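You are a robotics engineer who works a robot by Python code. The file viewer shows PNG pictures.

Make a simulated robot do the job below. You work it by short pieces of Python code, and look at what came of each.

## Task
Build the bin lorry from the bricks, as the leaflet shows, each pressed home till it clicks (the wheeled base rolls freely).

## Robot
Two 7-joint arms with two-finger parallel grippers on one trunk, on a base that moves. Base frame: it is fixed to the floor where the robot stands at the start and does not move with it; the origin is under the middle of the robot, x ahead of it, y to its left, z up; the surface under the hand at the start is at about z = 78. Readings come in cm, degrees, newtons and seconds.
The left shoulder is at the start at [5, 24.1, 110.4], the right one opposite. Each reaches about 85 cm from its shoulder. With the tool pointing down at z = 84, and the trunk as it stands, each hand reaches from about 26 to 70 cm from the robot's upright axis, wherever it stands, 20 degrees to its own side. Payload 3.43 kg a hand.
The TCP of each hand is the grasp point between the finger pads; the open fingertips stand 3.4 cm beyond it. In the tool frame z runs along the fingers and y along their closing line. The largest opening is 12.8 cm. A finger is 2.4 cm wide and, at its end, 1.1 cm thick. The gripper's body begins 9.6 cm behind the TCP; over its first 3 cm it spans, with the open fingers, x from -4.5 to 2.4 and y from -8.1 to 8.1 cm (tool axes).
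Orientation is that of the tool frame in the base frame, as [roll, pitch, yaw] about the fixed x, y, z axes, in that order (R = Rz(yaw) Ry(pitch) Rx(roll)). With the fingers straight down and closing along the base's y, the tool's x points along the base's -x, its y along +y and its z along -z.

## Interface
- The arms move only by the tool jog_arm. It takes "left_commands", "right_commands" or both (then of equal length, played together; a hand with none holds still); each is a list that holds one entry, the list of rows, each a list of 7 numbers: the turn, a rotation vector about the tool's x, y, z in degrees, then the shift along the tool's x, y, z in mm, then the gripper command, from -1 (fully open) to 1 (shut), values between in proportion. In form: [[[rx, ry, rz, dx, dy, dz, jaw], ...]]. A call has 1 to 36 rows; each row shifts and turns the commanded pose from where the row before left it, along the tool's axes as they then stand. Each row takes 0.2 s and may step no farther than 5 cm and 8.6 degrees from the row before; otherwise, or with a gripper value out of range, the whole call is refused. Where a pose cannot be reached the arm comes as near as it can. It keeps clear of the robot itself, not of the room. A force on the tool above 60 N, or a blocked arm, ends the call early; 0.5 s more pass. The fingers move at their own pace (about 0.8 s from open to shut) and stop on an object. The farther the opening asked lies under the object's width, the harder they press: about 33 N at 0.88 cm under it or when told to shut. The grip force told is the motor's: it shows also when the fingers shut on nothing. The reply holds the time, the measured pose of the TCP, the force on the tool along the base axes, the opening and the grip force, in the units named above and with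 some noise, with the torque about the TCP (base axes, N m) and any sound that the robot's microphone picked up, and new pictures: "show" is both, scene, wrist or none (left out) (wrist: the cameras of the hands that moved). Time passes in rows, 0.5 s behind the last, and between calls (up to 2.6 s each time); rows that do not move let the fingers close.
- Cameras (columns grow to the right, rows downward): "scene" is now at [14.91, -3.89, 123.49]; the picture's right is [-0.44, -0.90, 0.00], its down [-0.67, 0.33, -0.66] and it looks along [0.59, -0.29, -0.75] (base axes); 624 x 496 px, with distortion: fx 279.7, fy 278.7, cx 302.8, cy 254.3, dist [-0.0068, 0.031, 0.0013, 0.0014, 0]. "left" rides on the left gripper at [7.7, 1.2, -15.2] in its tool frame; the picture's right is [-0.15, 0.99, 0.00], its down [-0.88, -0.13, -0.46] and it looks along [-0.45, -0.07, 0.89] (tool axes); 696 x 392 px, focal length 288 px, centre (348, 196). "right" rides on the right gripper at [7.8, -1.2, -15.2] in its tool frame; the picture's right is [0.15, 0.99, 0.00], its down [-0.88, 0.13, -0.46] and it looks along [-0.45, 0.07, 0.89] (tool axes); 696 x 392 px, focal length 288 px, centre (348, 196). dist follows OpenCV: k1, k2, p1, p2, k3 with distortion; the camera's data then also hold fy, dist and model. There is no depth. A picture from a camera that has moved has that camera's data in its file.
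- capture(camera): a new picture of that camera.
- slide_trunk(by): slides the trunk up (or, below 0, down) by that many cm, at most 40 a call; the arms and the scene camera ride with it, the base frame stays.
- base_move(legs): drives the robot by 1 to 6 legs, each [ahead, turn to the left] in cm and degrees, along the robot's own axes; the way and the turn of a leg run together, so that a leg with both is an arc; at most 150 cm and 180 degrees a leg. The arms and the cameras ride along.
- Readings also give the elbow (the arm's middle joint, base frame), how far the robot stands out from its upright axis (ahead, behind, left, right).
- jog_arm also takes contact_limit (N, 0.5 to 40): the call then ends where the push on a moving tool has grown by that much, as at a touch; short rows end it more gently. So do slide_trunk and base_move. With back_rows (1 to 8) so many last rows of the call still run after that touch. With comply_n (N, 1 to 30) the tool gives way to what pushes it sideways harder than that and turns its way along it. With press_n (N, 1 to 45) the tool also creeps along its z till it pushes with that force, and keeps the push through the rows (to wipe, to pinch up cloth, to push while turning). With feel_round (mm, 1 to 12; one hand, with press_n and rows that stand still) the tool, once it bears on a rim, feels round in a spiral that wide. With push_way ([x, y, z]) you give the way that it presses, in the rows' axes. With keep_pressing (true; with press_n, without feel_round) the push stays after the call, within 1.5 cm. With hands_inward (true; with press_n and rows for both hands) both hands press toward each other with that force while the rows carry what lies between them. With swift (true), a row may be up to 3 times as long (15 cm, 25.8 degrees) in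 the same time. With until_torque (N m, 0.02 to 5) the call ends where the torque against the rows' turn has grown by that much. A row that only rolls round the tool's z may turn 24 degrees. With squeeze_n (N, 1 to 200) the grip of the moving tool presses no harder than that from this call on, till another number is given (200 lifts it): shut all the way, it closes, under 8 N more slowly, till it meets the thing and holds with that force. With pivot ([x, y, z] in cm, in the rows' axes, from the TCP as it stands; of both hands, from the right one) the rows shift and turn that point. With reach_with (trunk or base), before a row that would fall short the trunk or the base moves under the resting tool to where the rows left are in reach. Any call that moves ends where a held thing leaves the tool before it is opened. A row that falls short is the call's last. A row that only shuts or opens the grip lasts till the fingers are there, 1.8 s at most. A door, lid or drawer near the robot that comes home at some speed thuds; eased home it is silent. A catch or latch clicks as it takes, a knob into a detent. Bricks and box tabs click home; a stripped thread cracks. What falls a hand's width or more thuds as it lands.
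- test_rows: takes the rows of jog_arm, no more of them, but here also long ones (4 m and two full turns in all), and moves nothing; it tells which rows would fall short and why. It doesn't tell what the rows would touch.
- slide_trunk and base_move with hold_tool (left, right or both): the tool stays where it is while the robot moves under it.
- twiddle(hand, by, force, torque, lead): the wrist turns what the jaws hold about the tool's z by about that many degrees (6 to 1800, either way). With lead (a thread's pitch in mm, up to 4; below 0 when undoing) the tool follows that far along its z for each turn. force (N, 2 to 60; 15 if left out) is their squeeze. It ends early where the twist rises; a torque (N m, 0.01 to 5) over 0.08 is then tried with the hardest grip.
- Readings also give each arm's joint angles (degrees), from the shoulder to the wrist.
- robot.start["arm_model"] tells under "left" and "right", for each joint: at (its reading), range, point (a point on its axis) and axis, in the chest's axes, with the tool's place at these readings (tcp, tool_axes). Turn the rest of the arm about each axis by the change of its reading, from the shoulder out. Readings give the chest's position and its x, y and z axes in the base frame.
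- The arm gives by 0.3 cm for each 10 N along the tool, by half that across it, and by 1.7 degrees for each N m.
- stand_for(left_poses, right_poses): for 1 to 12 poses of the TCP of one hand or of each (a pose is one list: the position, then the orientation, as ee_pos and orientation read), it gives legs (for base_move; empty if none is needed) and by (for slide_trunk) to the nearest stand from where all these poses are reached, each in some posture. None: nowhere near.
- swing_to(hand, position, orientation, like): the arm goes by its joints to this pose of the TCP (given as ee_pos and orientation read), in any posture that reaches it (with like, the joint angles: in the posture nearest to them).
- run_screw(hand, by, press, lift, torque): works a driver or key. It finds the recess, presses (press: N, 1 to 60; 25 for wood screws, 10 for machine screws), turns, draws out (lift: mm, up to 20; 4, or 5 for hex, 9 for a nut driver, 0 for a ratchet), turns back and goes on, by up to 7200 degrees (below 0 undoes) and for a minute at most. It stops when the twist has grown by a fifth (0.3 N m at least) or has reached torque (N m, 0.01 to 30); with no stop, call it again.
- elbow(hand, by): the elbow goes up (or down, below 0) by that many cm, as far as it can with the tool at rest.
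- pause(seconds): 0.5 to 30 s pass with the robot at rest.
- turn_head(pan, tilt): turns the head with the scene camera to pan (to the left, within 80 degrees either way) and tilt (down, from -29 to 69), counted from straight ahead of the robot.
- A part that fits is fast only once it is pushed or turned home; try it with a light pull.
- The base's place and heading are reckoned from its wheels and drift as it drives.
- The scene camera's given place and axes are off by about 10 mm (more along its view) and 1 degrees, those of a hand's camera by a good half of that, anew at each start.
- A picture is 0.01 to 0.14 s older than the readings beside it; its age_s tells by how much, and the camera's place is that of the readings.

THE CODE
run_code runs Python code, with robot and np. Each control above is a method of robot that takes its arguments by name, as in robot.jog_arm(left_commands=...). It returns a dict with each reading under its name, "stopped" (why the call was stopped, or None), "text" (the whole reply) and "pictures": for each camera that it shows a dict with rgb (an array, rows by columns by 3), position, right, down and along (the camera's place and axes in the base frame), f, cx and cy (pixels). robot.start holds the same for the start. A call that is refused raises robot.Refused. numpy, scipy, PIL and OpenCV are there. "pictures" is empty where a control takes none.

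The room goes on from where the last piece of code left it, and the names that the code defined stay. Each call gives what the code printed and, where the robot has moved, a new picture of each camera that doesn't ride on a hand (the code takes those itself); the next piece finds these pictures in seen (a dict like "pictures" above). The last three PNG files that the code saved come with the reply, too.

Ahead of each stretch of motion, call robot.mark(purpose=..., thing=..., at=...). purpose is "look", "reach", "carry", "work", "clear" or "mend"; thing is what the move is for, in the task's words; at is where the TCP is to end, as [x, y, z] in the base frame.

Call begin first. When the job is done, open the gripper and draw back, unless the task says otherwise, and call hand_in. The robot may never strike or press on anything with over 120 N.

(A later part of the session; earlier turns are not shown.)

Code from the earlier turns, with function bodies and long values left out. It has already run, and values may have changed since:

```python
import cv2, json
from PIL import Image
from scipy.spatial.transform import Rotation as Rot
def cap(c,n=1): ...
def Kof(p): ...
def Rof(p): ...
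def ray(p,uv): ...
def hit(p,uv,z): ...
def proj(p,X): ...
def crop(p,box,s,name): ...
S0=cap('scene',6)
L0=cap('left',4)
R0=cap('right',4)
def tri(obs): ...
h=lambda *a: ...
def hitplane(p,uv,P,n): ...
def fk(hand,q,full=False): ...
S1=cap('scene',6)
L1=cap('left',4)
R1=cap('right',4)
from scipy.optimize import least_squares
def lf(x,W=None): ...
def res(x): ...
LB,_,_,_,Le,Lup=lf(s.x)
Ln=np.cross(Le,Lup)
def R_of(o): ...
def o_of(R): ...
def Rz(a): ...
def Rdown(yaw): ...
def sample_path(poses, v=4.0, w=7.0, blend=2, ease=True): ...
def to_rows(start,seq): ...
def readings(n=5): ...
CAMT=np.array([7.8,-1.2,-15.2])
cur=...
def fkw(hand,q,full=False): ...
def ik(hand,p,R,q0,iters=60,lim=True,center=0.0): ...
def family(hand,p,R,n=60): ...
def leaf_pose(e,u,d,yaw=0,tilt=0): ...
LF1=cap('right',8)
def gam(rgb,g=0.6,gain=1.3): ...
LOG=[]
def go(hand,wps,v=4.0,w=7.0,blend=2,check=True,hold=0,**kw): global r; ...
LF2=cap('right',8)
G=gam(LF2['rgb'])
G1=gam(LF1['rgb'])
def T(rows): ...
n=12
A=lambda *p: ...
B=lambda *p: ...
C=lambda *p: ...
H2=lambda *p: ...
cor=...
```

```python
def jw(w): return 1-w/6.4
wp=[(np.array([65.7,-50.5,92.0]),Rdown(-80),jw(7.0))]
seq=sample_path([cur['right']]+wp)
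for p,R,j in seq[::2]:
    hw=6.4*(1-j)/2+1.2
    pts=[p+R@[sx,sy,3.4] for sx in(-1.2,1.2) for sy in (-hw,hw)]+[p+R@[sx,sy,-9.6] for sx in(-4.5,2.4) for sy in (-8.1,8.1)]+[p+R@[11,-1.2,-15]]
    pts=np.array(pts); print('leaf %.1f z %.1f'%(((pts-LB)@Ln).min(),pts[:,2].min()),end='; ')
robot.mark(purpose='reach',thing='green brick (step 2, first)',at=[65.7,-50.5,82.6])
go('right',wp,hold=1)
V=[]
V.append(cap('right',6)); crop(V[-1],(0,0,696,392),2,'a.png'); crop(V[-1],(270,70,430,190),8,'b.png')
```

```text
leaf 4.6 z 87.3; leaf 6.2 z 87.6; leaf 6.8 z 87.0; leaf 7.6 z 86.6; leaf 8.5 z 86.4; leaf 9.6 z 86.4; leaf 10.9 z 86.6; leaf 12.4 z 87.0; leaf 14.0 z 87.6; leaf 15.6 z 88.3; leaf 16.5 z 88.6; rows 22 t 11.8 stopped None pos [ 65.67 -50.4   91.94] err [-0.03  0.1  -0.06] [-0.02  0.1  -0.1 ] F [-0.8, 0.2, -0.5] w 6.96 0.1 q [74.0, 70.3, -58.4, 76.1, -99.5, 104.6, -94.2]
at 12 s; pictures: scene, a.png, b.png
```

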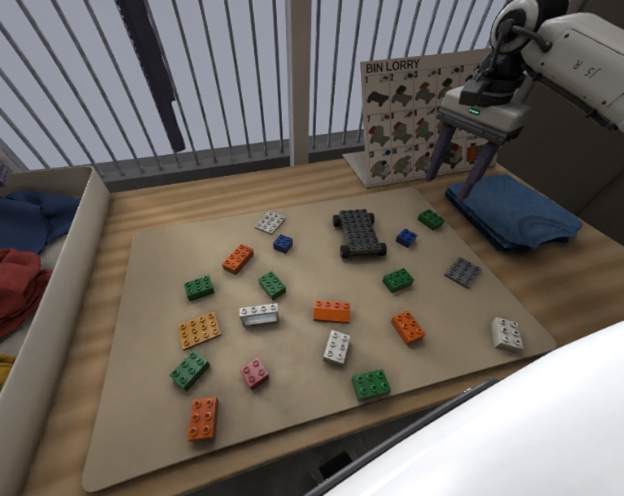

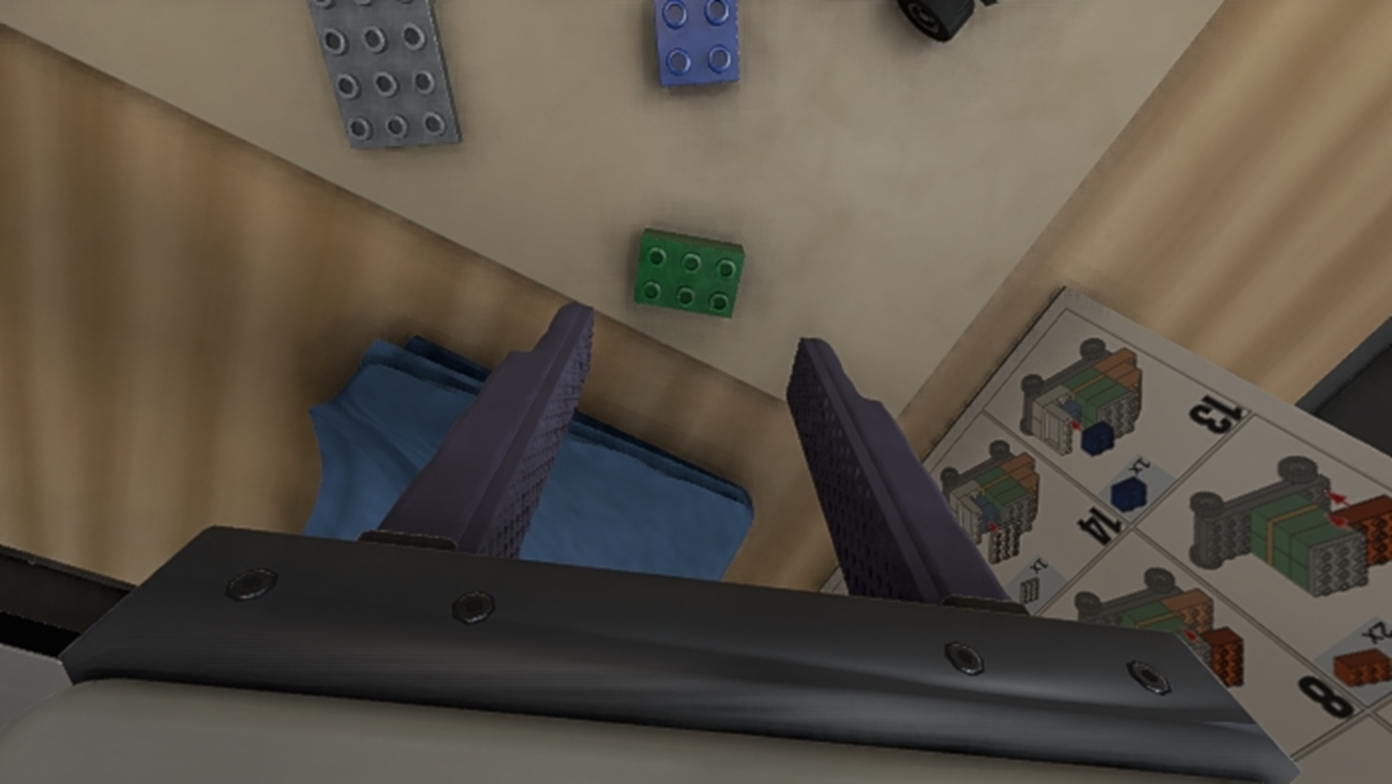

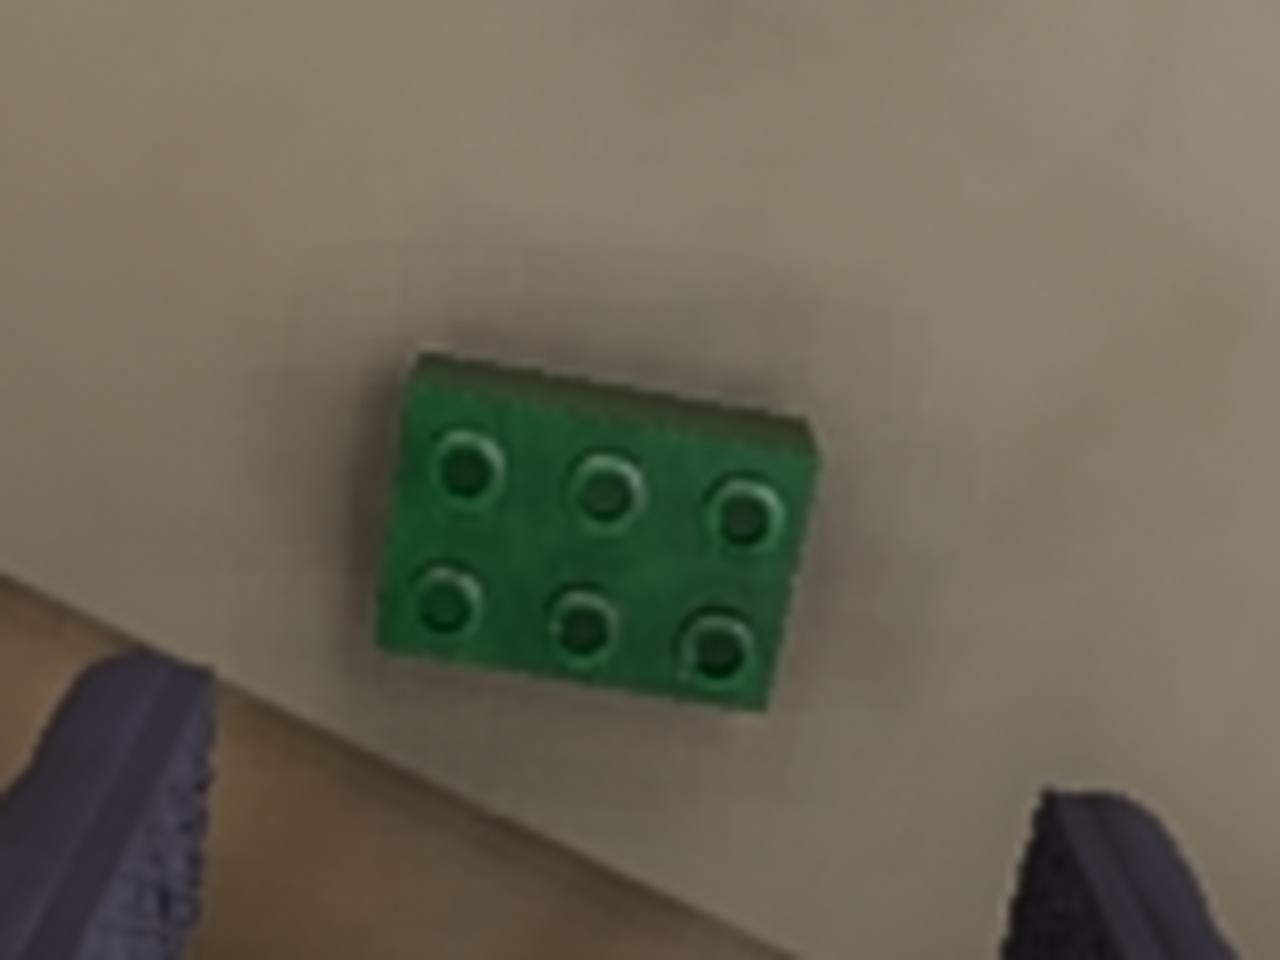

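```python
import time, os, shutil
print(os.cpu_count(), shutil.which('gcc'), shutil.which('cc'))
lib=r'''
import numpy as np, cv2
from scipy.spatial.transform import Rotation as Rot
PAR=dict(pitch=1.6,gap=0.02,sr=0.47,si=0.30,sh=0.45,sigma=0.55)
def Rzz(a):
    a=np.radians(a);c,s=np.cos(a),np.sin(a); return np.array([[c,-s,0],[s,c,0],[0,0,1.]])
def brick(nx,ny,H,t,R,kind='brick',name=''):
    return dict(nx=nx,ny=ny,H=H,t=np.array(t,float),R=np.array(R,float),kind=kind,name=name)
def studs_local(o):
    p=PAR['pitch']
    if o['kind']=='mask': return np.zeros((0,2))
    xs=(np.arange(o['nx'])-(o['nx']-1)/2)*p; ys=(np.arange(o['ny'])-(o['ny']-1)/2)*p
    if o['kind']=='slope': ys=ys[-1:]
    return np.array([(x,y) for x in xs for y in ys])
def half(o):
    return np.array([o['nx']*PAR['pitch']-PAR['gap'],o['ny']*PAR['pitch']-PAR['gap']])/2
def corners(o,top=0):
    a,b=half(o)
    return np.array([[x,y,z] for z in (0,o['H']+top) for x,y in((-a,-b),(a,-b),(a,b),(-a,b))])@o['R'].T+o['t']
def studs_world(o):
    s=studs_local(o); return np.c_[s,np.full(len(s),o['H']+PAR['sh'])]@o['R'].T+o['t']
def camR(p): return np.array([p['right'],p['down'],p['along']],float)
def camK(p): return np.array([[p['f'],0,p['cx']],[0,p.get('fy',p['f']),p['cy']],[0,0,1.]])
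def project(p,X):
    c=(np.array(X,float).reshape(-1,3)-p['position'])@camR(p).T
    if 'dist' in p:
        return cv2.projectPoints(c.reshape(-1,1,3),np.zeros(3),np.zeros(3),camK(p),np.array(p['dist'],float))[0].reshape(-1,2)
    return c[:,:2]/c[:,2:]*p['f']+[p['cx'],p['cy']]
def rays(p,box,ss):
    x0,y0,x1,y1=box
    u=x0+(np.arange((x1-x0)*ss)+.5)/ss-.5; v=y0+(np.arange((y1-y0)*ss)+.5)/ss-.5
    U,Vv=np.meshgrid(u,v); uv=np.c_[U.ravel(),Vv.ravel()]
    if 'dist' in p: n=cv2.undistortPoints(uv.reshape(-1,1,2),camK(p),np.array(p['dist'],float)).reshape(-1,2)
    else: n=(uv-[p['cx'],p['cy']])/p['f']
    return (np.c_[n,np.ones(len(n))]@camR(p)).astype(np.float32)
# parts: 0 top,1..4 sides,5 bottom,6 ring,7 disc,8 wall,9 slope
def cast(o,C,D):
    c=((C-o['t'])@o['R']).astype(np.float32); d=D@o['R'].astype(np.float32); d[np.abs(d)<1e-9]=1e-9
    a,b=half(o); H=o['H']; sh=PAR['sh']; sr=PAR['sr']
    lo=np.array([-a,-b,0],np.float32);hi=np.array([a,b,H+sh],np.float32)
    t0=(lo-c)/d;t1=(hi-c)/d
    idx=np.nonzero(np.minimum(t0,t1).max(1)<np.maximum(t0,t1).min(1))[0]
    d=d[idx]; hi[2]=H
    t0=(lo-c)/d;t1=(hi-c)/d; tn=np.minimum(t0,t1); ax=tn.argmax(1); t=tn.max(1); tf=np.maximum(t0,t1).min(1)
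    sg=d[np.arange(len(d)),ax]<0
    part=np.where(ax==2,np.where(sg,0,5),1+2*ax+sg)
    if o['kind']=='slope':
        lip=o.get('lip',0.35); n=np.array([0,-(H-lip),b],np.float32); off=b*H
        dn=d@n; ts=(off-c@n)/dn; ent=dn<0
        m=ent&(ts>t); t=np.where(m,ts,t); part=np.where(m,9,part); tf=np.where(~ent,np.minimum(tf,ts),tf)
    t=np.where(t<tf,t,np.inf).astype(np.float32)
    ang=np.zeros((len(d),2),np.float32)
    S=studs_local(o)
    if len(S):
        tt=(H+sh-c[2])/d[:,2]; tb=(H-c[2])/d[:,2]
        P=c[:2]+d[:,:2]*tt[:,None]; Q=c[:2]+d[:,:2]*tb[:,None]
        mn=S.min(0);mx=S.max(0);p=PAR['pitch']
        A=(d[:,:2]**2).sum(1)+1e-12
        for M in (Q,P):
            cen=np.clip(mn+np.round((M-mn)/p)*p,mn,mx).astype(np.float32)
            e=P-cen; r2=(e**2).sum(1)
            top=(r2<sr*sr)&(tt<t)
            Bq=(e*d[:,:2]).sum(1); disc=Bq*Bq-A*(r2-sr*sr)
            tw=tt+(-Bq-np.sqrt(np.maximum(disc,0)))/A
            wall=(r2>=sr*sr)&(disc>0)&(tw>tt)&(tw<tb)&(tw<t)
            t=np.where(top,tt,np.where(wall,tw,t))
            part=np.where(top,np.where(r2<PAR['si']**2,7,6),np.where(wall,8,part))
            w=(c[:2]+d[:,:2]*np.where(wall,tw,tt)[:,None]-cen)/sr
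            ang=np.where((top|wall)[:,None],w,ang)
    k=np.isfinite(t)
    return idx[k],t[k],part[k],ang[k]
def compose(casts,N):
    T=np.full(N,np.inf,np.float32);L=np.full(N,-1,np.int32);A=np.zeros((N,2),np.float32)
    for i,(idx,t,part,ang) in enumerate(casts):
        m=t<T[idx]; j=idx[m]; T[j]=t[m];L[j]=i*10+part[m];A[j]=ang[m]
    return L,A
def down(img,shape,ss):
    im=cv2.resize(img.reshape(shape[0]*ss,shape[1]*ss).astype(np.float32),(shape[1],shape[0]),interpolation=cv2.INTER_AREA)
    return im
def blur(im,s): return cv2.GaussianBlur(im,(0,0),s)
def moved(objs,x,cen):
    R=Rzz(x[2])
    if len(x)>4: R=Rot.from_rotvec(np.radians([x[4],x[5],0])).as_matrix()@R
    out=[]
    for o in objs:
        o=dict(o); o['t']=cen+R@(o['t']-cen)+[x[0],x[1],x[3]]; o['R']=R@o['R']; out.append(o)
    return out
def fit(p,objs,others=(),mask=None,free=(0,1,2),sig=(1.5,0,0),iters=3,ss=3,margin=3,only=None,cen=None):
    """fit the rigid group objs to picture p; returns moved objs, x, info"""
    Hh,Ww=p['rgb'].shape[:2]; C=np.array(p['position'],float)
    if cen is None: cen=np.mean([o['t']+o['R'][:,2]*o['H'] for o in objs if o['kind']!='mask'],0)
    x=np.zeros(6); steps=np.array([.03,.03,.8,.08,1.5,1.5])
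    for s in sig:
        cu=moved(objs,x,cen); tgt=[i for i,o in enumerate(cu) if o['kind']!='mask' and (only is None or o['name'] in only)]
        uv=project(p,np.concatenate([corners(cu[i],.45) for i in tgt])); mg=int(margin+2*s)
        box=[int(max(0,uv[:,0].min()-mg-3)),int(max(0,uv[:,1].min()-mg-3)),int(min(Ww,uv[:,0].max()+mg+4)),int(min(Hh,uv[:,1].max()+mg+4))]
        shape=(box[3]-box[1],box[2]-box[0])
        if min(shape)<6: return None,None,None
        D=rays(p,box,ss); N=len(D)
        I=p['rgb'][box[1]:box[3],box[0]:box[2]].astype(np.float32)
        if s>0: I=blur(I,s)
        sg=np.hypot(s,p.get('sigma',PAR['sigma']))
        oc=[cast(o,C,D) for o in others]; allo=list(cu)+list(others)
        U,Vv=np.meshgrid(np.linspace(-1,1,shape[1]),np.linspace(-1,1,shape[0])); U=U.astype(np.float32);Vv=Vv.astype(np.float32)
        def lab(x): return compose([cast(o,C,D) for o in moved(objs,x,cen)]+oc,N)
        for it in range(iters):
            L,A=lab(x)
            sil=down(np.isin(L//10,tgt),shape,ss)>0.3
            ok=cv2.dilate(sil.astype(np.uint8),cv2.getStructuringElement(cv2.MORPH_ELLIPSE,(2*mg+1,2*mg+1)))>0
            mk=[i for i,o in enumerate(allo) if o['kind']=='mask']
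            if mk: ok&=~(cv2.dilate((down(np.isin(L//10,mk),shape,ss)>0.1).astype(np.uint8),np.ones((3,3),np.uint8))>0)
            if mask is not None: ok&=~mask[box[1]:box[3],box[0]:box[2]]
            if ok.sum()<100: return None,None,None
            labs=np.unique(L); cols=[];keys=[]
            ao=[blur(sil.astype(np.float32),q) for q in (2.,6.)]
            for l in labs:
                m=(L==l); b=blur(down(m,shape,ss),sg)
                if b[ok].sum()<1.0: continue
                cols.append(b);keys.append((l,'1'))
                pt=l%10 if l>=0 else -1
                if b[ok].sum()>25:
                    cols+=[b*U,b*Vv];keys+=[(l,'u'),(l,'v')]
                if pt==-1:
                    cols+=[b*ao[0],b*ao[1],b*U*Vv,b*U*U,b*Vv*Vv];keys+=[(l,'a0'),(l,'a1'),(l,'uv'),(l,'uu'),(l,'vv')]
                if pt in(6,8):
                    for k in(0,1): cols.append(blur(down(m*A[:,k],shape,ss),sg));keys.append((l,'c%d'%k))
            Bm=np.stack([c[ok] for c in cols],1).astype(np.float64); Y=I[ok].astype(np.float64)
            w=np.ones(len(Y)); reg=1e-3*np.eye(Bm.shape[1])
            for k in range(3):
                G=np.linalg.inv((Bm*w[:,None]).T@Bm+reg); c=G@((Bm*w[:,None]).T@Y)
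                res=Y-Bm@c; e=np.linalg.norm(res,axis=1); sc=max(3.,2.5*np.median(e)); w=1/(1+(e/sc/1.5)**2)
            # model image for any pose, with these colours
            nl=len(allo)*10+1; tab={k:np.zeros((nl,3),np.float32) for k in('1','u','v','c0','c1','a0','a1','uv','uu','vv')}
            for (l,k),cc in zip(keys,c): tab[k][l]=cc
            Us=cv2.resize(U,None,fx=ss,fy=ss).reshape(-1,1);Vs=cv2.resize(Vv,None,fx=ss,fy=ss).reshape(-1,1)
            bg=cv2.resize(sum(f[...,None]*tab[k][-1] for k,f in(('a0',ao[0]),('a1',ao[1]),('uv',U*Vv),('uu',U*U),('vv',Vv*Vv))),None,fx=ss,fy=ss).reshape(-1,3)
            def model(L,A):
                im=tab['1'][L]+tab['u'][L]*Us+tab['v'][L]*Vs+tab['c0'][L]*A[:,:1]+tab['c1'][L]*A[:,1:]+bg*(L<0)[:,None]
                im=np.clip(im,0,255)
                return blur(cv2.resize(im.reshape(shape[0]*ss,shape[1]*ss,3),(shape[1],shape[0]),interpolation=cv2.INTER_AREA),sg)
            J=[]
            for k in free:
                dx=np.zeros(6);dx[k]=steps[k]*(1+s)*np.linalg.norm(cen-C)/25 if k!=3 else steps[k]*2
                j=((model(*lab(x+dx))-model(*lab(x-dx)))[ok]/(2*dx[k])).astype(np.float64)
                j=j-Bm@(G@((Bm*w[:,None]).T@j)); J.append((j*np.sqrt(w)[:,None]).ravel())
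            if not len(free): break
            J=np.array(J).T; JJ=J.T@J+1e-6*np.eye(len(free)); st=np.linalg.solve(JJ,J.T@(res*np.sqrt(w)[:,None]).ravel())
            x[list(free)]+=np.clip(st,-steps[list(free)]*10,steps[list(free)]*10)
            if (np.abs(st)/steps[list(free)]).max()<0.08: break
    info=dict(rms=float(np.sqrt(np.mean(e**2))),cost=float(np.mean(np.log1p((e/10)**2))),n=int(ok.sum()),box=box,model=model(*lab(x)),ok=ok,I=I,cen=cen)
    if len(free): info['sd']=np.sqrt(np.diag(np.linalg.inv(JJ)))*info['rms']
    return moved(objs,x,cen),x,info
def overlay(p,objs,box,s=8,g=0.7,col=(255,255,0)):
    im=np.clip(255*(p['rgb'][box[1]:box[3],box[0]:box[2]]/255.)**g,0,255).astype(np.uint8)
    im=cv2.resize(im,None,fx=s,fy=s,interpolation=cv2.INTER_CUBIC)
    f=lambda X:np.round(((project(p,X)-box[:2]+.5)*s-.5)*16).astype(np.int32)
    for o in objs:
        if o['kind']=='mask': continue
        cc=f(corners(o)); cl=o.get('col',col)
        for q in cc[4:]: cv2.circle(im,tuple(int(v) for v in q),32,cl,-1,cv2.LINE_AA,4)
        for q in cc[:4]: cv2.circle(im,tuple(int(v) for v in q),24,(255,0,255),-1,cv2.LINE_AA,4)
        for q in f(studs_world(o)): cv2.circle(im,tuple(int(v) for v in q),24,cl,-1,cv2.LINE_AA,4)
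    return im
'''
open('bf.py','w').write(lib)
import sys; sys.path.insert(0,'.')
import importlib, bf; importlib.reload(bf)
from bf import brick
ZM=78.5
def show(ims,name):
    Hm=max(i.shape[0] for i in ims); Image.fromarray(np.concatenate([np.pad(i,((0,Hm-i.shape[0]),(0,4),(0,0))) for i in ims],1)).save(name)
def fitshow(info,s=6):
    f=lambda a:cv2.resize(gam(np.clip(a,0,255),0.7,1.2),None,fx=s,fy=s,interpolation=cv2.INTER_CUBIC)
    return [f(info['I']),f(info['model']*info['ok'][...,None])]
p=V[0]
X=hit(p,np.array([(410,390),(820,455),(767,712),(377,648)])/8+[270,70]-.5,ZM+1.92); print(X,X.mean(0))
o=brick(3,2,1.92,[*X.mean(0)[:2],ZM],Rz(10))
t0=time.time(); oo,x,info=bf.fit(p,[o],free=(0,1,2,3)); print(time.time()-t0,x,oo[0]['t'],info['rms'],info['sd'])
show(fitshow(info,10),'a.png')
```

```text
2 None None
[[ 62.82 -49.27  80.42]
 [ 67.56 -48.48  80.42]
 [ 68.05 -51.64  80.42]
 [ 63.29 -52.36  80.42]] [ 65.43 -50.44  80.42]
2.983281135559082 [-0.03  0.09 -1.57  0.32  0.    0.  ] [ 65.4  -50.35  78.82] 9.077044370913894 [0.   0.01 0.05 0.02]
at 12 s; pictures: a.png
```

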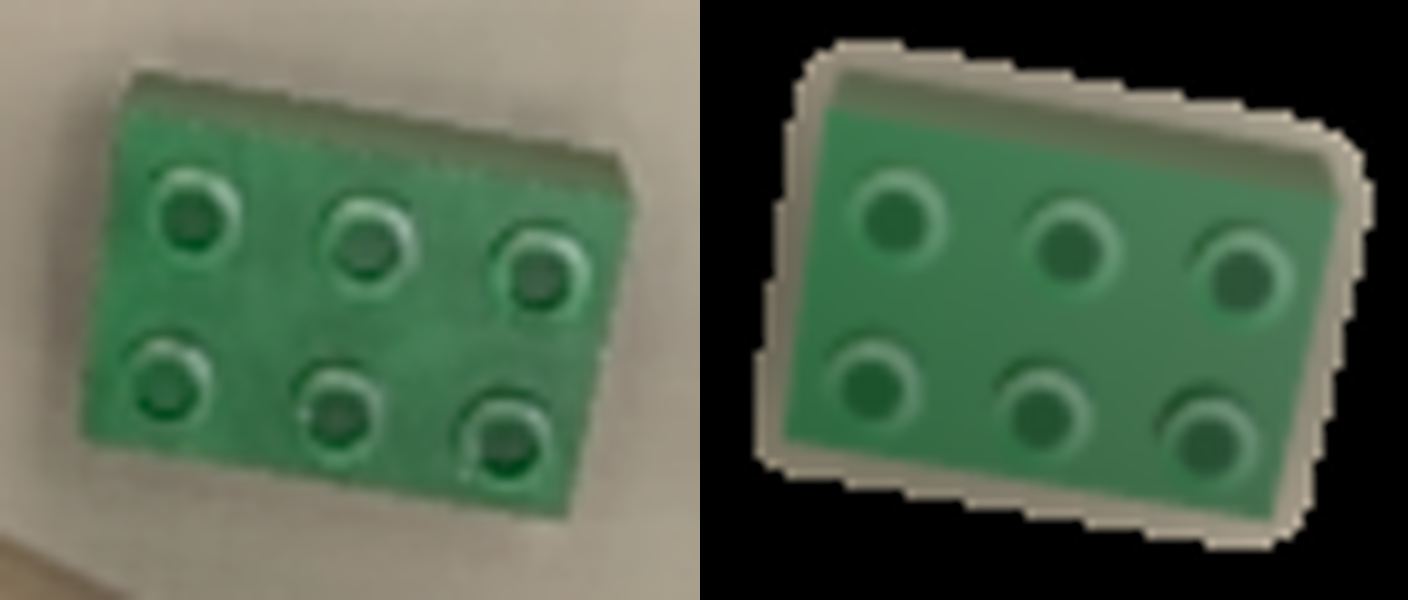

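```python
np.set_printoptions(precision=3,suppress=True,linewidth=160)
def mount(p,pos,ori):
    R=R_of(ori); return R.T@(p['position']-np.array(pos)), R.T@Rof(p).T
for p,pos,ori in [(R0,robot.start['right_ee_pos'],robot.start['right_orientation']),(R1,[50.01,-28.78,112.1],[180,-.1,-177.3]),(LF1,[80.28,-65.24,100.48],[-171.9,-57.3,-23.2]),(LF2,LOG[0]['right_ee_pos'],LOG[0]['right_orientation']),(V[0],LOG[1]['right_ee_pos'],LOG[1]['right_orientation'])]:
    t,Rm=mount(p,pos,ori); print(t,Rm.T.ravel())
print(LOG[1]['text'])
HB=1.92;HP=0.5
BR={ # name: nx,ny,H,x,y,yaw,kind
'gplate':(4,3,HP,50.82,-46.39,-67.9),'orangeA':(3,2,HB,45.31,-27.74,-2.2),'greenA':(3,2,HB,40.05,-16.77,78.8),'whiteB':(3,2,HB,47.07,-14.94,-45.7),
'greenB':(3,2,HB,54.23,-32.5,-87.3),'blueB':(2,2,HB,72.59,-15.61,35.2),'wplate':(4,3,HP,81.12,-15.63,-53.1),'red':(2,2,HB,48.68,-1.61,-78.8),
'orangeB':(3,2,HB,45.78,6.62,-17.3),'greenE':(3,2,HB,53.28,7.29,-59.6),'yellow':(4,3,HP,59.79,4.95,-87.6),'window':(4,1,2*HB,57.33,-5.35,74.1),
'greenC':(3,2,HB,65.4,-50.4,8.5),'blueA':(2,2,HB,63.0,-41.4,-71.6),'greenD':(3,2,HB,62.3,-10.3,9.6),'greenF':(3,2,HB,67.6,3.0,-89.3),
'orange4':(4,2,HB,71.6,-5.9,-52.4),'whiteA':(3,2,HB,37.49,-42.02,-41.2),'slope':(4,2,HB,53.22,-17.53,59.9-180),'base':(8,4,0.9,68.12,-31.88,-18.8)}
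W={k:brick(v[0],v[1],v[2],[v[3],v[4],ZM+(2.0 if k=='base' else 0)],Rz(v[5]),'slope' if k=='slope' else 'brick',k) for k,v in BR.items()}
Image.fromarray(bf.overlay(R1,list(W.values()),[180,0,620,290],3)).save('a.png')
Image.fromarray(bf.overlay(V[0],list(W.values()),[140,0,520,190],4)).save('b.png')
Image.fromarray(bf.overlay(L1,list(W.values()),[0,0,400,250],3.5)).save('c.png')
```

```text
[  7.83  -1.24 -15.17] [ 0.147  0.989 -0.001 -0.881  0.13  -0.455 -0.45   0.067  0.89 ]
[  7.734  -1.258 -15.047] [ 0.147  0.989 -0.    -0.88   0.13  -0.457 -0.452  0.067  0.89 ]
[  7.721  -1.154 -15.097] [ 0.146  0.989  0.001 -0.88   0.13  -0.456 -0.451  0.066  0.89 ]
[  7.632  -1.102 -15.299] [ 0.146  0.989  0.    -0.881  0.13  -0.456 -0.451  0.067  0.89 ]
[  7.639  -1.048 -15.278] [ 0.148  0.989 -0.003 -0.88   0.13  -0.457 -0.452  0.071  0.889]
clock: 11.8
left_ee_pos: [60.99, 5.5, 113.83]
left_orientation: [180.0, 0.1, -177.1]
left_force: [0.5, -0.8, -0.4]
left_wrist_torque: [-0.02, 0.01, 0.01]
left_gripper_width: 12.79
left_grasp_force: 0.1
left_joint angles: [126.1, 11.1, -92.5, 71.7, -57.2, 104.8, -115.7]
left_elbow: [45.58, 29.9, 128.95]
right_ee_pos: [65.67, -50.4, 91.94]
right_orientation: [-179.9, 0.0, 99.9]
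right_force: [-0.8, 0.2, -0.5]
right_wrist_torque: [-0.03, 0.0, -0.01]
right_gripper_width: 6.96
right_grasp_force: 0.1
right_joint angles: [74.0, 70.3, -58.4, 76.1, -99.5, 104.6, -94.2]
right_elbow: [36.62, -51.47, 108.26]
right joints allow a turn about the tool's z of: [260.0, -70.0]
trunk travel left (down, up): [-27.7, 12.4]
robot x, y, heading: [17.14, 0.68, 2.7]
stands out: [52.8, 28.0, 34.3, 59.0]
chest position: [17.13, 0.43, 110.61]
chest axes: [[0.9989, 0.0479, 0.0001], [-0.0479, 0.9989, 0.0], [-0.0001, 0.0, 1.0]]
head pan, tilt: [-26.2, 48.8]
at 12 s; pictures: a.png, b.png, c.png
```

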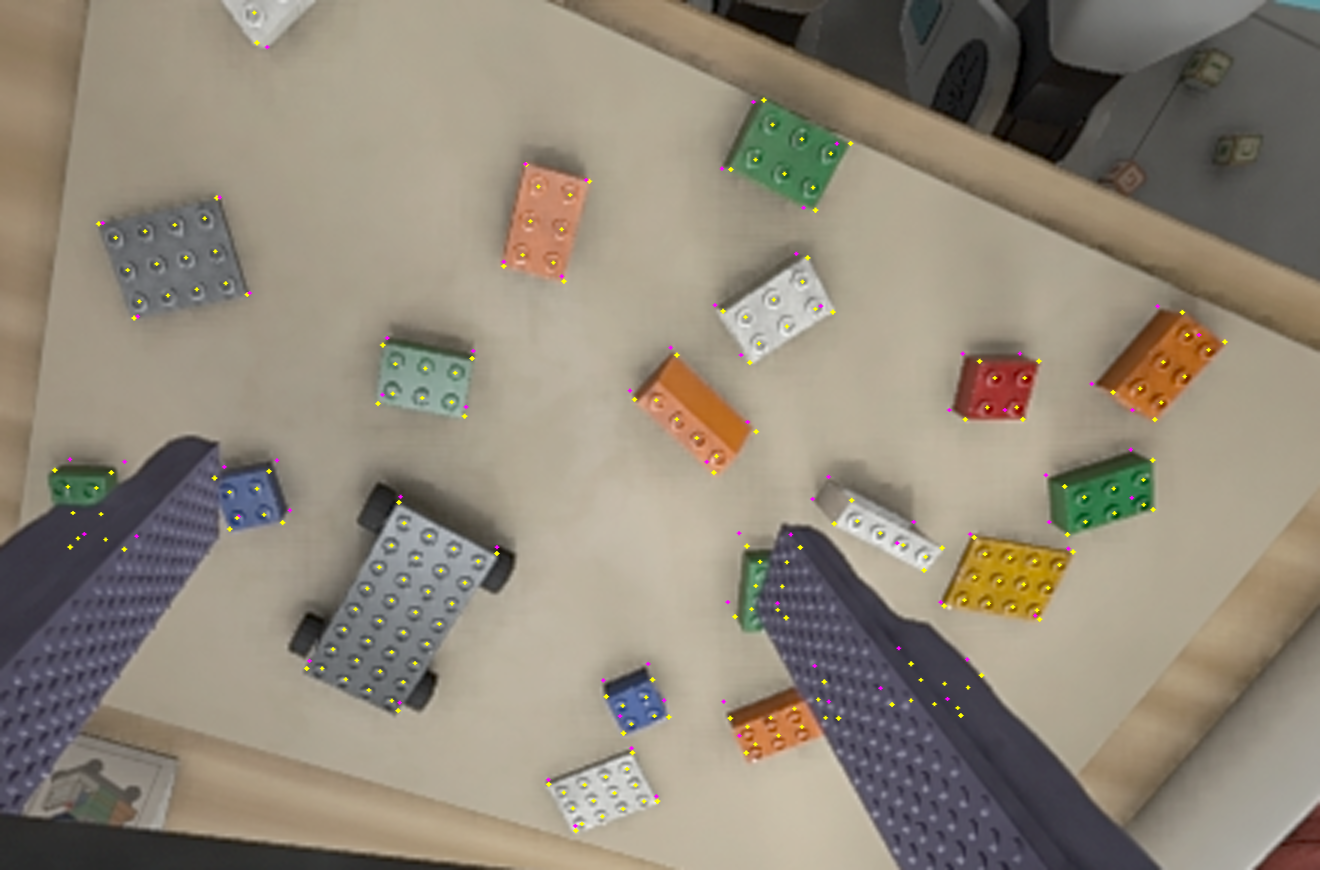

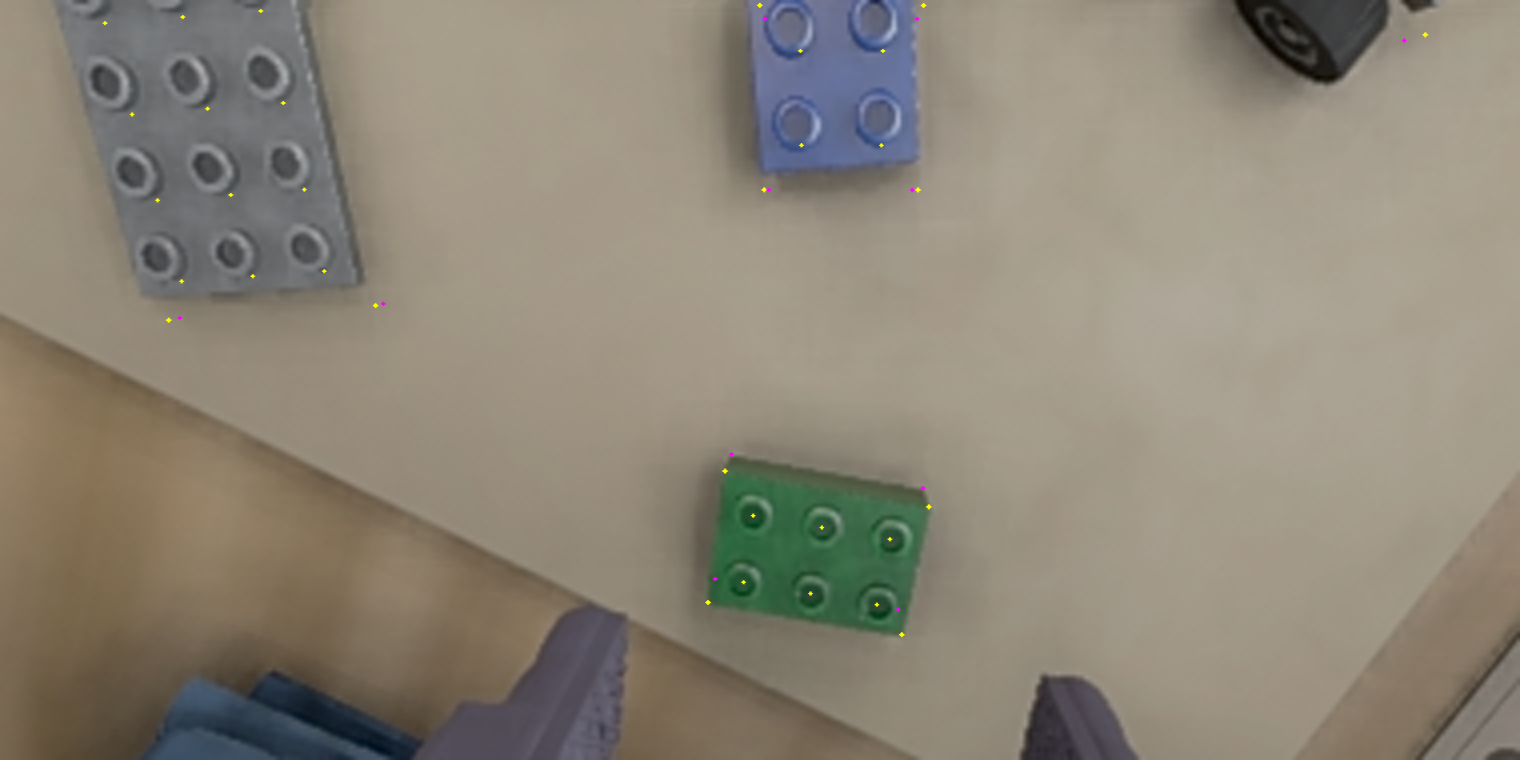

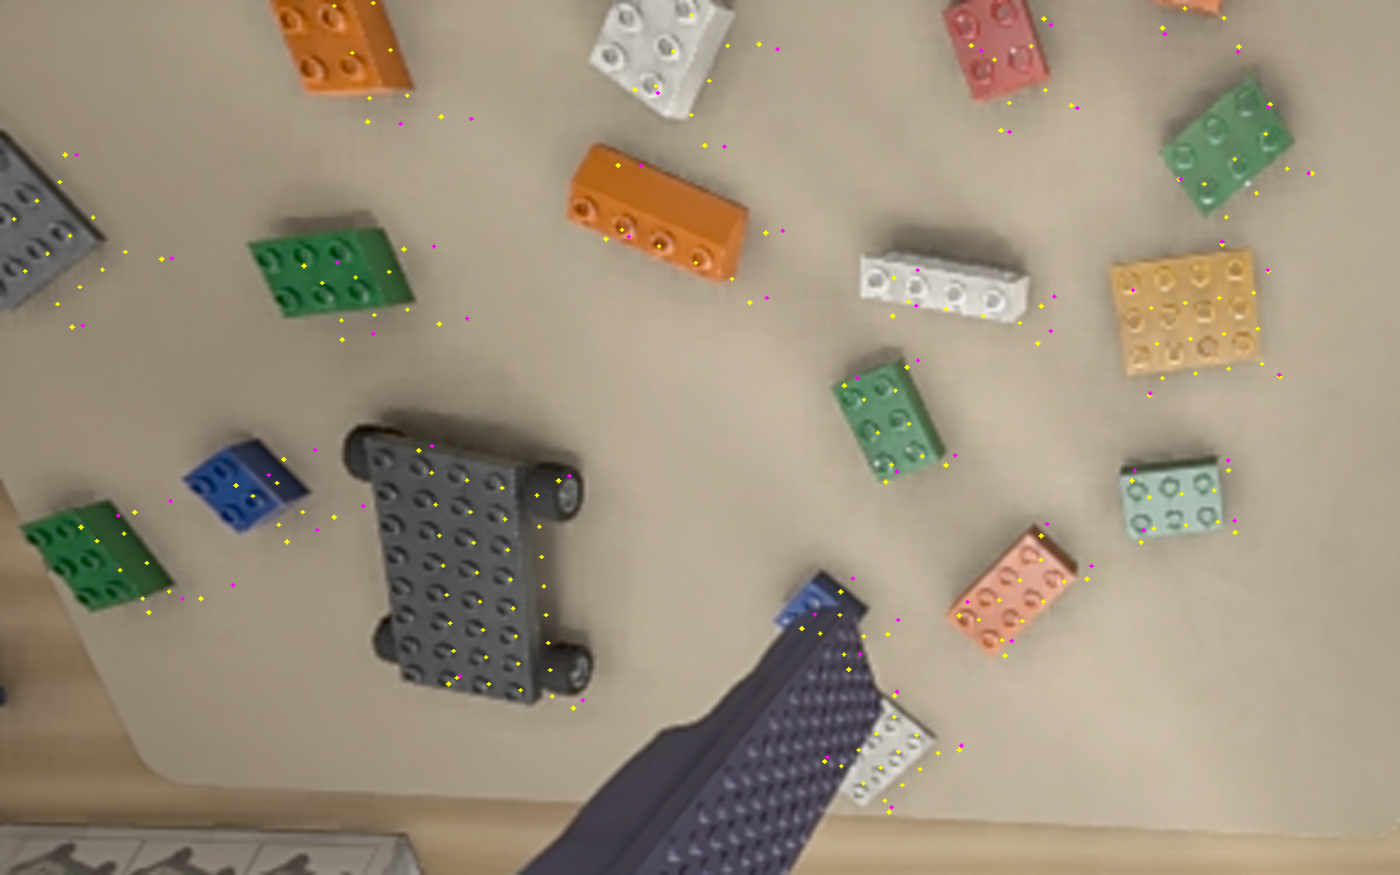

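```python
Lx=cap('left'); print(L1['position'],Lx['position'],L1['along'],Lx['along'])
Rx=cap('right'); print(V[0]['position'],Rx['position'],V[0]['along'],Rx['along'])
r=robot.pause(seconds=0.5); print(r['right_ee_pos'],r['right_orientation'],r['right_joint angles'],r['left_ee_pos'],r['chest position'],r['right_force'])
Rx=cap('right'); print(Rx['position'],Rx['along'],mount(Rx,r['right_ee_pos'],r['right_orientation'])[0])
Lx=cap('left'); print(Lx['position'],Lx['along'],mount(Lx,r['left_ee_pos'],r['left_orientation'])[0])
a=cv2.cvtColor(V[0]['rgb'],cv2.COLOR_RGB2GRAY).astype(np.float32)[0:160,140:560];b=cv2.cvtColor(Rx['rgb'],cv2.COLOR_RGB2GRAY).astype(np.float32)[0:160,140:560]
print(cv2.findTransformECC(a,b,np.eye(2,3,dtype=np.float32),cv2.MOTION_TRANSLATION))
```

```text
[ 53.01   6.24 129.14] [ 53.04   6.24 129.16] [ 0.454 -0.045 -0.89 ] [ 0.454 -0.045 -0.89 ]
[ 63.35 -43.05 107.22] [ 63.35 -43.05 107.22] [ 0.146 -0.433 -0.889] [ 0.146 -0.433 -0.889]
[65.68, -50.41, 91.92] [-179.9, -0.1, 99.8] [74.0, 70.3, -58.3, 75.9, -99.4, 104.6, -94.2] [61.0, 5.51, 113.83] [17.14, 0.44, 110.61] [0.8, 0.0, 0.4]
[ 63.38 -43.08 107.21] [ 0.144 -0.432 -0.89 ] [  7.641  -1.045 -15.275]
[ 53.05   6.25 129.15] [ 0.454 -0.045 -0.89 ] [  7.876   1.141 -15.334]
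(0.9966769761418024, array([[ 1.   ,  0.   , -0.223],
       [ 0.   ,  1.   ,  0.117]], dtype=float32))
at 12 s; pictures: scene
```

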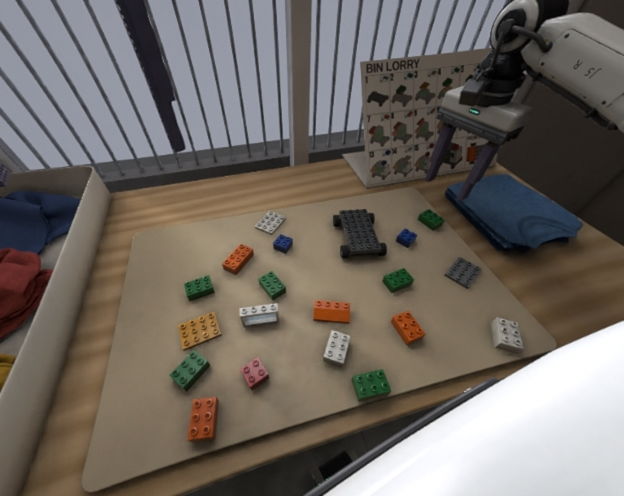

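```python
def corr(p,d):
    q=dict(p); Rc=Rof(p).T
    q['position']=np.array(p['position'])+Rc@d[:3]; Rn=Rc@Rot.from_rotvec(np.radians(d[3:6])).as_matrix()
    q['right'],q['down'],q['along']=Rn[:,0],Rn[:,1],Rn[:,2]
    if 'dist' not in p: q['cx']=p['cx']-.5;q['cy']=p['cy']-.5
    return q
def gripmask(w,cam,hand='right'):
    m=np.zeros((392,696),np.uint8)
    cv2.fillPoly(m,[np.array([(0,258),(100,259),(590,309),(696,330),(696,392),(0,392)] if hand=='right' else [(0,330),(106,316),(600,268),(696,258),(696,392),(0,392)])],1)
    return m
def colormask(p):
    a=p['rgb'].astype(int); m=((a[...,2]>a[...,1]+3)&(a[...,0]>a[...,1]-4)&(a[...,2]<a[...,0]*1.6)&(a[...,2]>=a[...,0])).astype(np.uint8)
    m=cv2.morphologyEx(m,cv2.MORPH_OPEN,np.ones((3,3),np.uint8)); m=cv2.morphologyEx(m,cv2.MORPH_CLOSE,np.ones((5,5),np.uint8))
    n,l,st,_=cv2.connectedComponentsWithStats(m); m=np.isin(l,[i for i in range(1,n) if st[i,4]>800]).astype(np.uint8)
    return cv2.dilate(m,np.ones((5,5),np.uint8))>0
# rough start from hand-picked centres
def top(k): return W[k]['t']+[0,0,W[k]['H']+.2]
D={}
for nm,cam in (('scene',S0),('left',L0),('right',R0)):
    ob=[(top(k),uv-0.5) for k,o in pts.items() if k not in('slope',) for c,uv in o if c is cam] if isinstance(pts,dict) else None
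    print(nm,ob is None)
```

```text
scene True
left True
right True
at 12 s; pictures: none, as the robot has not moved
```

```python
cS0=dict(whiteA=(841,513),orangeA=(683,509),greenA=(612,589),greenB=(676,444),greenC=(745,353),blueA=(699,382),greenD=(461,458),orangeB=(337,644),whiteB=(563,542),red=(422,582),greenE=(315,582),yellow=(335,532),greenF=(333,467),orange4=(404,422),blueB=(485,398),wplate=(466,371),gplate=(787,433),window=(434,492))
cS1=dict(whiteA=(1020,660),orangeA=(818,647),greenA=(743,763),greenB=(797,552),greenC=(863,432),blueA=(814,468),greenD=(543,562),orangeB=(405,834),whiteB=(674,687),red=(507,740),greenE=(377,732),yellow=(399,657),greenF=(396,568),orange4=(475,510),blueB=(566,479),wplate=(541,441),gplate=(927,540),window=(518,615))
cL0=dict(whiteA=(108,198),orangeA=(322,266),greenA=(425,178),greenB=(316,371),greenC=(198,492),blueA=(273,462),greenD=(587,418),orangeB=(737,209),whiteB=(479,264),red=(642,258),greenE=(753,295),yellow=(733,362),greenF=(728,447),orange4=(648,489),blueB=(552,503),wplate=(574,556),gplate=(167,352),window=(617,367))
cL1=dict(greenB=(177,156),greenC=(42,320),blueA=(128,280),greenD=(504,242),greenE=(701,82),yellow=(678,178),greenF=(670,288),orange4=(577,341),window=(535,166))
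cR0=dict(whiteA=(548,264),orangeA=(707,373),greenA=(841,334),greenB=(644,451),greenC=(456,523),blueA=(547,513),greenD=(851,547),orangeB=(1072,423))
cV0=dict(greenC=(689,277),blueA=(698,36),gplate=(372,58))
VIEWS={'S0':(S0,cS0),'S1':(S1,cS1),'L0':(L0,cL0),'L1':(L1,cL1),'R0':(R0,cR0),'R1':(R1,None),'V0':(V[0],cV0)}
OBS={}
def top(k): return W[k]['t']+[0,0,W[k]['H']+.2]
def fitview(name,p,keys,mask,sig=(1.5,0)):
    out={}
    for k in keys:
        o=W[k]; others=[]
        if k=='base': others=wheels(o)
        oo,x,info=bf.fit(p,[o],others,mask,sig=sig,ss=2,margin=2 if k!='base' else 1)
        if oo is None: continue
        uv=bf.project(p,bf.studs_world(oo[0])); out[k]=uv
        print(name,k,x[:3].round(2),round(info['rms'],1),end=' | ')
    print(); return out
def wheels(o):
    return [brick(2.2,1.0,2.6,o['t']+o['R']@[sx*5.0,sy*4.1,-2.0],o['R'],'mask') for sx in(-1,1) for sy in(-1,1)]
PV={}
for nm,(p,c) in VIEWS.items():
    if c is None: PV[nm]=corr(p,np.zeros(6)); continue
    f=lambda d:np.r_[(bf.project(corr(p,d),[top(k) for k in c])-H2(*c.values())).ravel(),d*(0.3 if nm!='V0' else 1)]
    s_=least_squares(f,np.zeros(6)); PV[nm]=corr(p,s_.x); print(nm,s_.x,np.std(s_.fun))
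t0=time.time()
KEYS={'R1':['gplate','orangeA','greenA','whiteB','greenB','blueB','wplate','red','orangeB','greenE','yellow','base','slope'],
'R0':['whiteA','orangeA','greenA','greenB','greenC','blueA','greenD','orangeB','slope'],'V0':['greenC','blueA','gplate']}
for nm in KEYS: OBS[nm]=fitview(nm,PV[nm],KEYS[nm],None)
print(time.time()-t0)
```

```text
S0 [-0.976 -0.526 -0.271 -0.31   1.149  0.551] 0.7671409900212376
S1 [-0.991  0.135 -0.128  0.133  1.245  0.447] 0.9834583986529055
L0 [ 0.709  0.145  1.658 -0.556  0.06   0.368] 1.0594481636831463
L1 [ 0.149 -0.184  2.026 -0.275  0.331  0.228] 1.4432859431942406
R0 [ 0.454  1.85   0.228  1.998 -0.495  0.288] 0.5137249331211178
V0 [-0.213 -0.382  1.197 -0.426  0.625 -0.168] 0.8460759744181928
R1 gplate [ 0.13  0.05 -0.52] 12.1 | R1 orangeA [ 0.06  0.04 -0.4 ] 15.8 | R1 greenA [ 0.02 -0.03 -0.9 ] 17.1 | R1 whiteB [0.05 0.15 1.89] 20.4 | R1 greenB [ 0.06  0.07 -2.67] 14.8 | R1 blueB [0.18 0.1  3.26] 19.6 | R1 wplate [0.06 0.01 0.37] 29.1 | R1 red [0.08 0.21 0.63] 14.8 | R1 orangeB [ 0.13  0.24 -1.09] 13.6 | R1 greenE [0.11 0.22 0.71] 13.5 | R1 yellow [ 0.19  0.23 -1.33] 18.2 | R1 base [ 0.19  0.06 -0.07] 20.6 | R1 slope [0.24 0.3  0.22] 11.6 | 
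R0 whiteA [ 0.33  0.04 -0.74] 20.1 | R0 orangeA [ 0.17  0.09 -0.58] 21.1 | R0 greenA [ 0.17  0.15 -1.22] 17.9 | R0 greenB [-0.13  0.05 -2.68] 25.3 | R0 greenC [ 0.25 -0.27 -0.03] 13.0 | R0 blueA [-0.09  0.07  3.52] 15.4 | R0 greenD [0.36 0.33 4.16] 27.3 | R0 orangeB [ 0.13 -0.   -2.97] 16.6 | R0 slope [0.16 0.19 0.64] 15.7 | 
V0 greenC [ 0.13 -0.1   0.39] 12.4 | V0 blueA [-0.09 -0.09  3.61] 18.4 | V0 gplate [ 0.32  0.05 -0.52] 13.8 | 
11.407828092575073
at 12 s; pictures: none, as the robot has not moved
```

```python
t0=time.time()
allk=[k for k in W if k!='window']
KEYS.update({'L0':[k for k in allk if k not in('base','slope')],'L1':['greenB','greenC','blueA','greenD','greenE','yellow','greenF','orange4','base','slope'],'S1':allk})
for nm in ('L0','L1','S1'):
    if nm[0]=='S': PV[nm]['sigma']=0.8
    OBS[nm]=fitview(nm,PV[nm],KEYS[nm],None)
print(time.time()-t0)
```

```text
L0 gplate [ 0.3  -0.34 -0.38] 10.9 | L0 orangeA [ 0.16 -0.18 -0.05] 13.5 | L0 greenA [ 0.13 -0.15 -0.77] 15.0 | L0 whiteB [ 0.11 -0.1   2.46] 18.2 | L0 greenB [ 0.16 -0.19 -2.13] 11.9 | L0 blueB [ 0.04 -0.16  3.79] 17.4 | L0 wplate [-0.18 -0.28 -0.05] 28.7 | L0 red [ 0.12 -0.06  0.57] 12.9 | L0 orangeB [ 0.13 -0.07 -1.21] 13.9 | L0 greenE [-0.03 -0.08  0.58] 18.0 | L0 yellow [ 0.12 -0.2  -1.32] 19.0 | L0 greenC [0.02 0.36 3.31] 17.9 | L0 blueA [ 0.22 -0.31  5.08] 11.9 | L0 greenD [0.74 0.55 2.98] 20.9 | L0 greenF [ 0.44  0.12 -0.16] 20.6 | L0 orange4 [0.57 0.27 0.21] 19.2 | L0 whiteA [ 0.32 -0.22 -0.12] 16.3 | 
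L1 greenB [-0.01  0.12 -1.86] 14.0 | L1 greenC [0.19 0.   0.26] 10.7 | L1 blueA [-0.07  0.22  6.02] 12.1 | L1 greenD [0.51 0.62 3.46] 20.5 | L1 greenE [-0.08 -0.25  0.95] 16.8 | L1 yellow [-0.13 -0.33 -1.37] 15.3 | L1 greenF [ 0.34  0.01 -0.11] 18.7 | L1 orange4 [0.37 0.24 0.04] 16.1 | L1 base [-0.14  0.22 -0.63] 14.4 | L1 slope [0.12 0.18 0.77] 12.4 | 
S1 gplate [-0.11 -0.1   0.03] 9.5 | S1 orangeA [-0.13 -0.07 -0.11] 9.8 | S1 greenA [-0.13 -0.02 -1.24] 9.5 | S1 whiteB [-0.11  0.01  2.37] 13.4 | S1 greenB [-0.16 -0.08 -2.52] 8.6 | S1 blueB [-0.23 -0.12  5.75] 11.3 | S1 wplate [-0.38 -0.25 -0.56] 15.2 | S1 red [-0.05  0.09  0.47] 11.7 | S1 orangeB [-0.    0.08 -1.29] 9.8 | S1 greenE [-0.06 -0.    0.11] 13.8 | S1 yellow [-0.04 -0.15 -1.31] 15.3 | S1 greenC [ 0.09 -0.5   0.39] 7.1 | S1 blueA [-0.18 -0.17  5.21] 11.0 | S1 greenD [0.59 0.59 3.48] 14.2 | S1 greenF [ 0.33  0.07 -0.25] 14.3 | S1 orange4 [ 0.45  0.25 -0.18] 12.5 | S1 whiteA [-0.06 -0.09 -0.54] 11.9 | S1 slope [0.02 0.13 0.48] 8.1 | S1 base [-0.08  0.01 -0.79] 11.2 | 
16.942469358444214
at 12 s; pictures: none, as the robot has not moved
```

```python
names=[k for k in W if k!='window']
MR=np.array([[0.1466,0.9892,0],[-0.8802,0.1304,-0.4563],[-0.4514,0.0669,0.8898]]); U_,_,Vt_=np.linalg.svd(MR); MR=U_@Vt_
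def toolcam(d):  # camera in the tool frame
    return corr(dict(position=CAMT.copy(),right=MR[0],down=MR[1],along=MR[2],f=287.8,cx=348.,cy=196.),d)
def shiftview(p,e):
    q=dict(p); R=Rot.from_rotvec(np.radians(e[3:6])).as_matrix(); q['position']=p['position']+e[:3]
    for k in('right','down','along'): q[k]=R@p[k]
    return q
crop(gam(R1['rgb']),(225,135,275,190),12,'a.png');crop(gam(LF1['rgb']),(415,165,465,220),12,'b.png')
def unpack(x):
    i=0;o={}
    for k,n in (('dr',6),('dl',6),('ds',6),('odo',3),('z',3),('f',3),('b',3*len(names)),('v',6*len(OBS))):
        o[k]=x[i:i+n];i+=n
    return o
def viewp(nm,o):
    p=VIEWS[nm][0]; c={'R':'dr','V':'dr','L':'dl','S':'ds'}[nm[0]]
    q=corr(p,o[c]); q['f']=p['f']*(1+o['f'][['dr','dl','ds'].index(c)]/100)
    if 'fy' in p: q['fy']=p['fy']*q['f']/p['f']
    if nm in('R0','L0','S0'):
        R=Rz(o['odo'][2]); q['position']=R@q['position']+[*o['odo'][:2],0]
        for k in('right','down','along'): q[k]=R@q[k]
    i=list(OBS).index(nm); return shiftview(q,o['v'][6*i:6*i+6])
def bobj(k,o):
    i=names.index(k); b=dict(W[k]); x=o['b'][3*i:3*i+3]
    b['t']=np.array([x[0],x[1],o['z'][0]+(o['z'][2] if k=='base' else 0)]); b['R']=Rz(x[2])
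    if k in('gplate','yellow','wplate'): b['H']=o['z'][1]
    return b
FS=0.01
def bares(x,rep=False):
    o=unpack(x); out=[]
    for nm,ob in OBS.items():
        p=viewp(nm,o); e=[]
        for k,uv in ob.items():
            d=bf.project(p,bf.studs_world(bobj(k,o)))-uv; e.append(d.mean(0)); out.append(d.ravel()/np.sqrt(len(d))/0.15)
        if rep: print(nm,np.abs(e).mean(0),np.abs(e).max(0))
    out+=[o['dr']/[.6,.6,1,.6,.6,.6],o['dl']/[.6,.6,1,.6,.6,.6],o['ds']/[1,1,1.5,1,1,1],o['odo']/[.5,.5,.5],o['f']/FS,(o['v'].reshape(-1,6)/[.1,.1,.1,.1,.1,.1]).ravel()]
    return np.concatenate(out)
x0=np.r_[np.zeros(21),ZM,HP,2.0,0,0,0,np.concatenate([[*W[k]['t'][:2],BR[k][5]] for k in names]),np.zeros(6*len(OBS))]
for FS in (0.01,2):
    s_=least_squares(bares,x0,loss='soft_l1',f_scale=2,x_scale='jac'); o=unpack(s_.x); bares(s_.x,True)
    sd=unpack(np.sqrt(np.diag(np.linalg.inv(s_.jac.T@s_.jac))))
    print('cost',s_.cost)
    for k in('dr','dl','ds','odo','z','f'): print(k,o[k],sd[k])
    tc=toolcam(o['dr']); print('tips',bf.project(tc,[[1.2,-6.4,3.4],[1.2,6.4,3.4],[-1.2,-6.4,3.4],[-1.2,6.4,3.4],[1.2,-3.48,3.4],[1.2,3.48,3.4]]).round(1).tolist())
    if FS<1: BA=o
```

```text
R1 [0.097 0.082] [0.413 0.185]
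R0 [0.135 0.167] [0.334 0.686]
V0 [0.12  0.058] [0.176 0.081]
L0 [0.278 0.253] [2.407 1.994]
L1 [0.115 0.118] [0.21  0.294]
S1 [0.108 0.089] [0.349 0.375]
cost 219.40142407394967
dr [-0.082  0.235 -0.226  0.263  0.304 -0.224] [0.129 0.282 0.532 0.115 0.181 0.303]
dl [ 0.298 -0.155  0.745 -0.566  0.532  0.142] [0.174 0.359 0.571 0.132 0.183 0.306]
ds [-0.554 -0.144 -0.686  0.203  0.65   0.27 ] [0.247 0.397 0.503 0.127 0.251 0.272]
odo [ 0.216  0.18  -0.201] [0.127 0.179 0.1  ]
z [79.371  0.645  1.996] [0.581 0.027 0.046]
f [-0.  0. -0.] [0.01 0.01 0.01]
tips [[256.7, 143.2], [440.1, 169.9], [256.3, 175.7], [430.5, 199.7], [300.0, 149.5], [399.7, 164.0]]
R1 [0.099 0.081] [0.426 0.183]
R0 [0.153 0.171] [0.343 0.686]
V0 [0.111 0.029] [0.162 0.034]
L0 [0.27  0.251] [2.405 1.941]
L1 [0.119 0.12 ] [0.208 0.293]
S1 [0.113 0.089] [0.358 0.387]
cost 217.76605393613943
dr [-0.091  0.37   0.029  0.393  0.248 -0.239] [0.13  0.295 0.549 0.143 0.185 0.304]
dl [ 0.286 -0.189  0.629 -0.608  0.483  0.1  ] [0.175 0.369 0.597 0.166 0.191 0.307]
ds [-0.519 -0.192 -0.667  0.215  0.677  0.24 ] [0.25  0.4   0.514 0.131 0.255 0.273]
odo [ 0.241  0.187 -0.21 ] [0.129 0.181 0.1  ]
z [79.458  0.65   1.993] [0.583 0.027 0.046]
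f [-0.868  0.074 -0.208] [0.521 0.58  0.299]
tips [[256.0, 141.1], [441.7, 168.3], [255.6, 174.1], [432.0, 198.6], [299.9, 147.5], [400.8, 162.3]]
at 12 s; pictures: a.png, b.png
```

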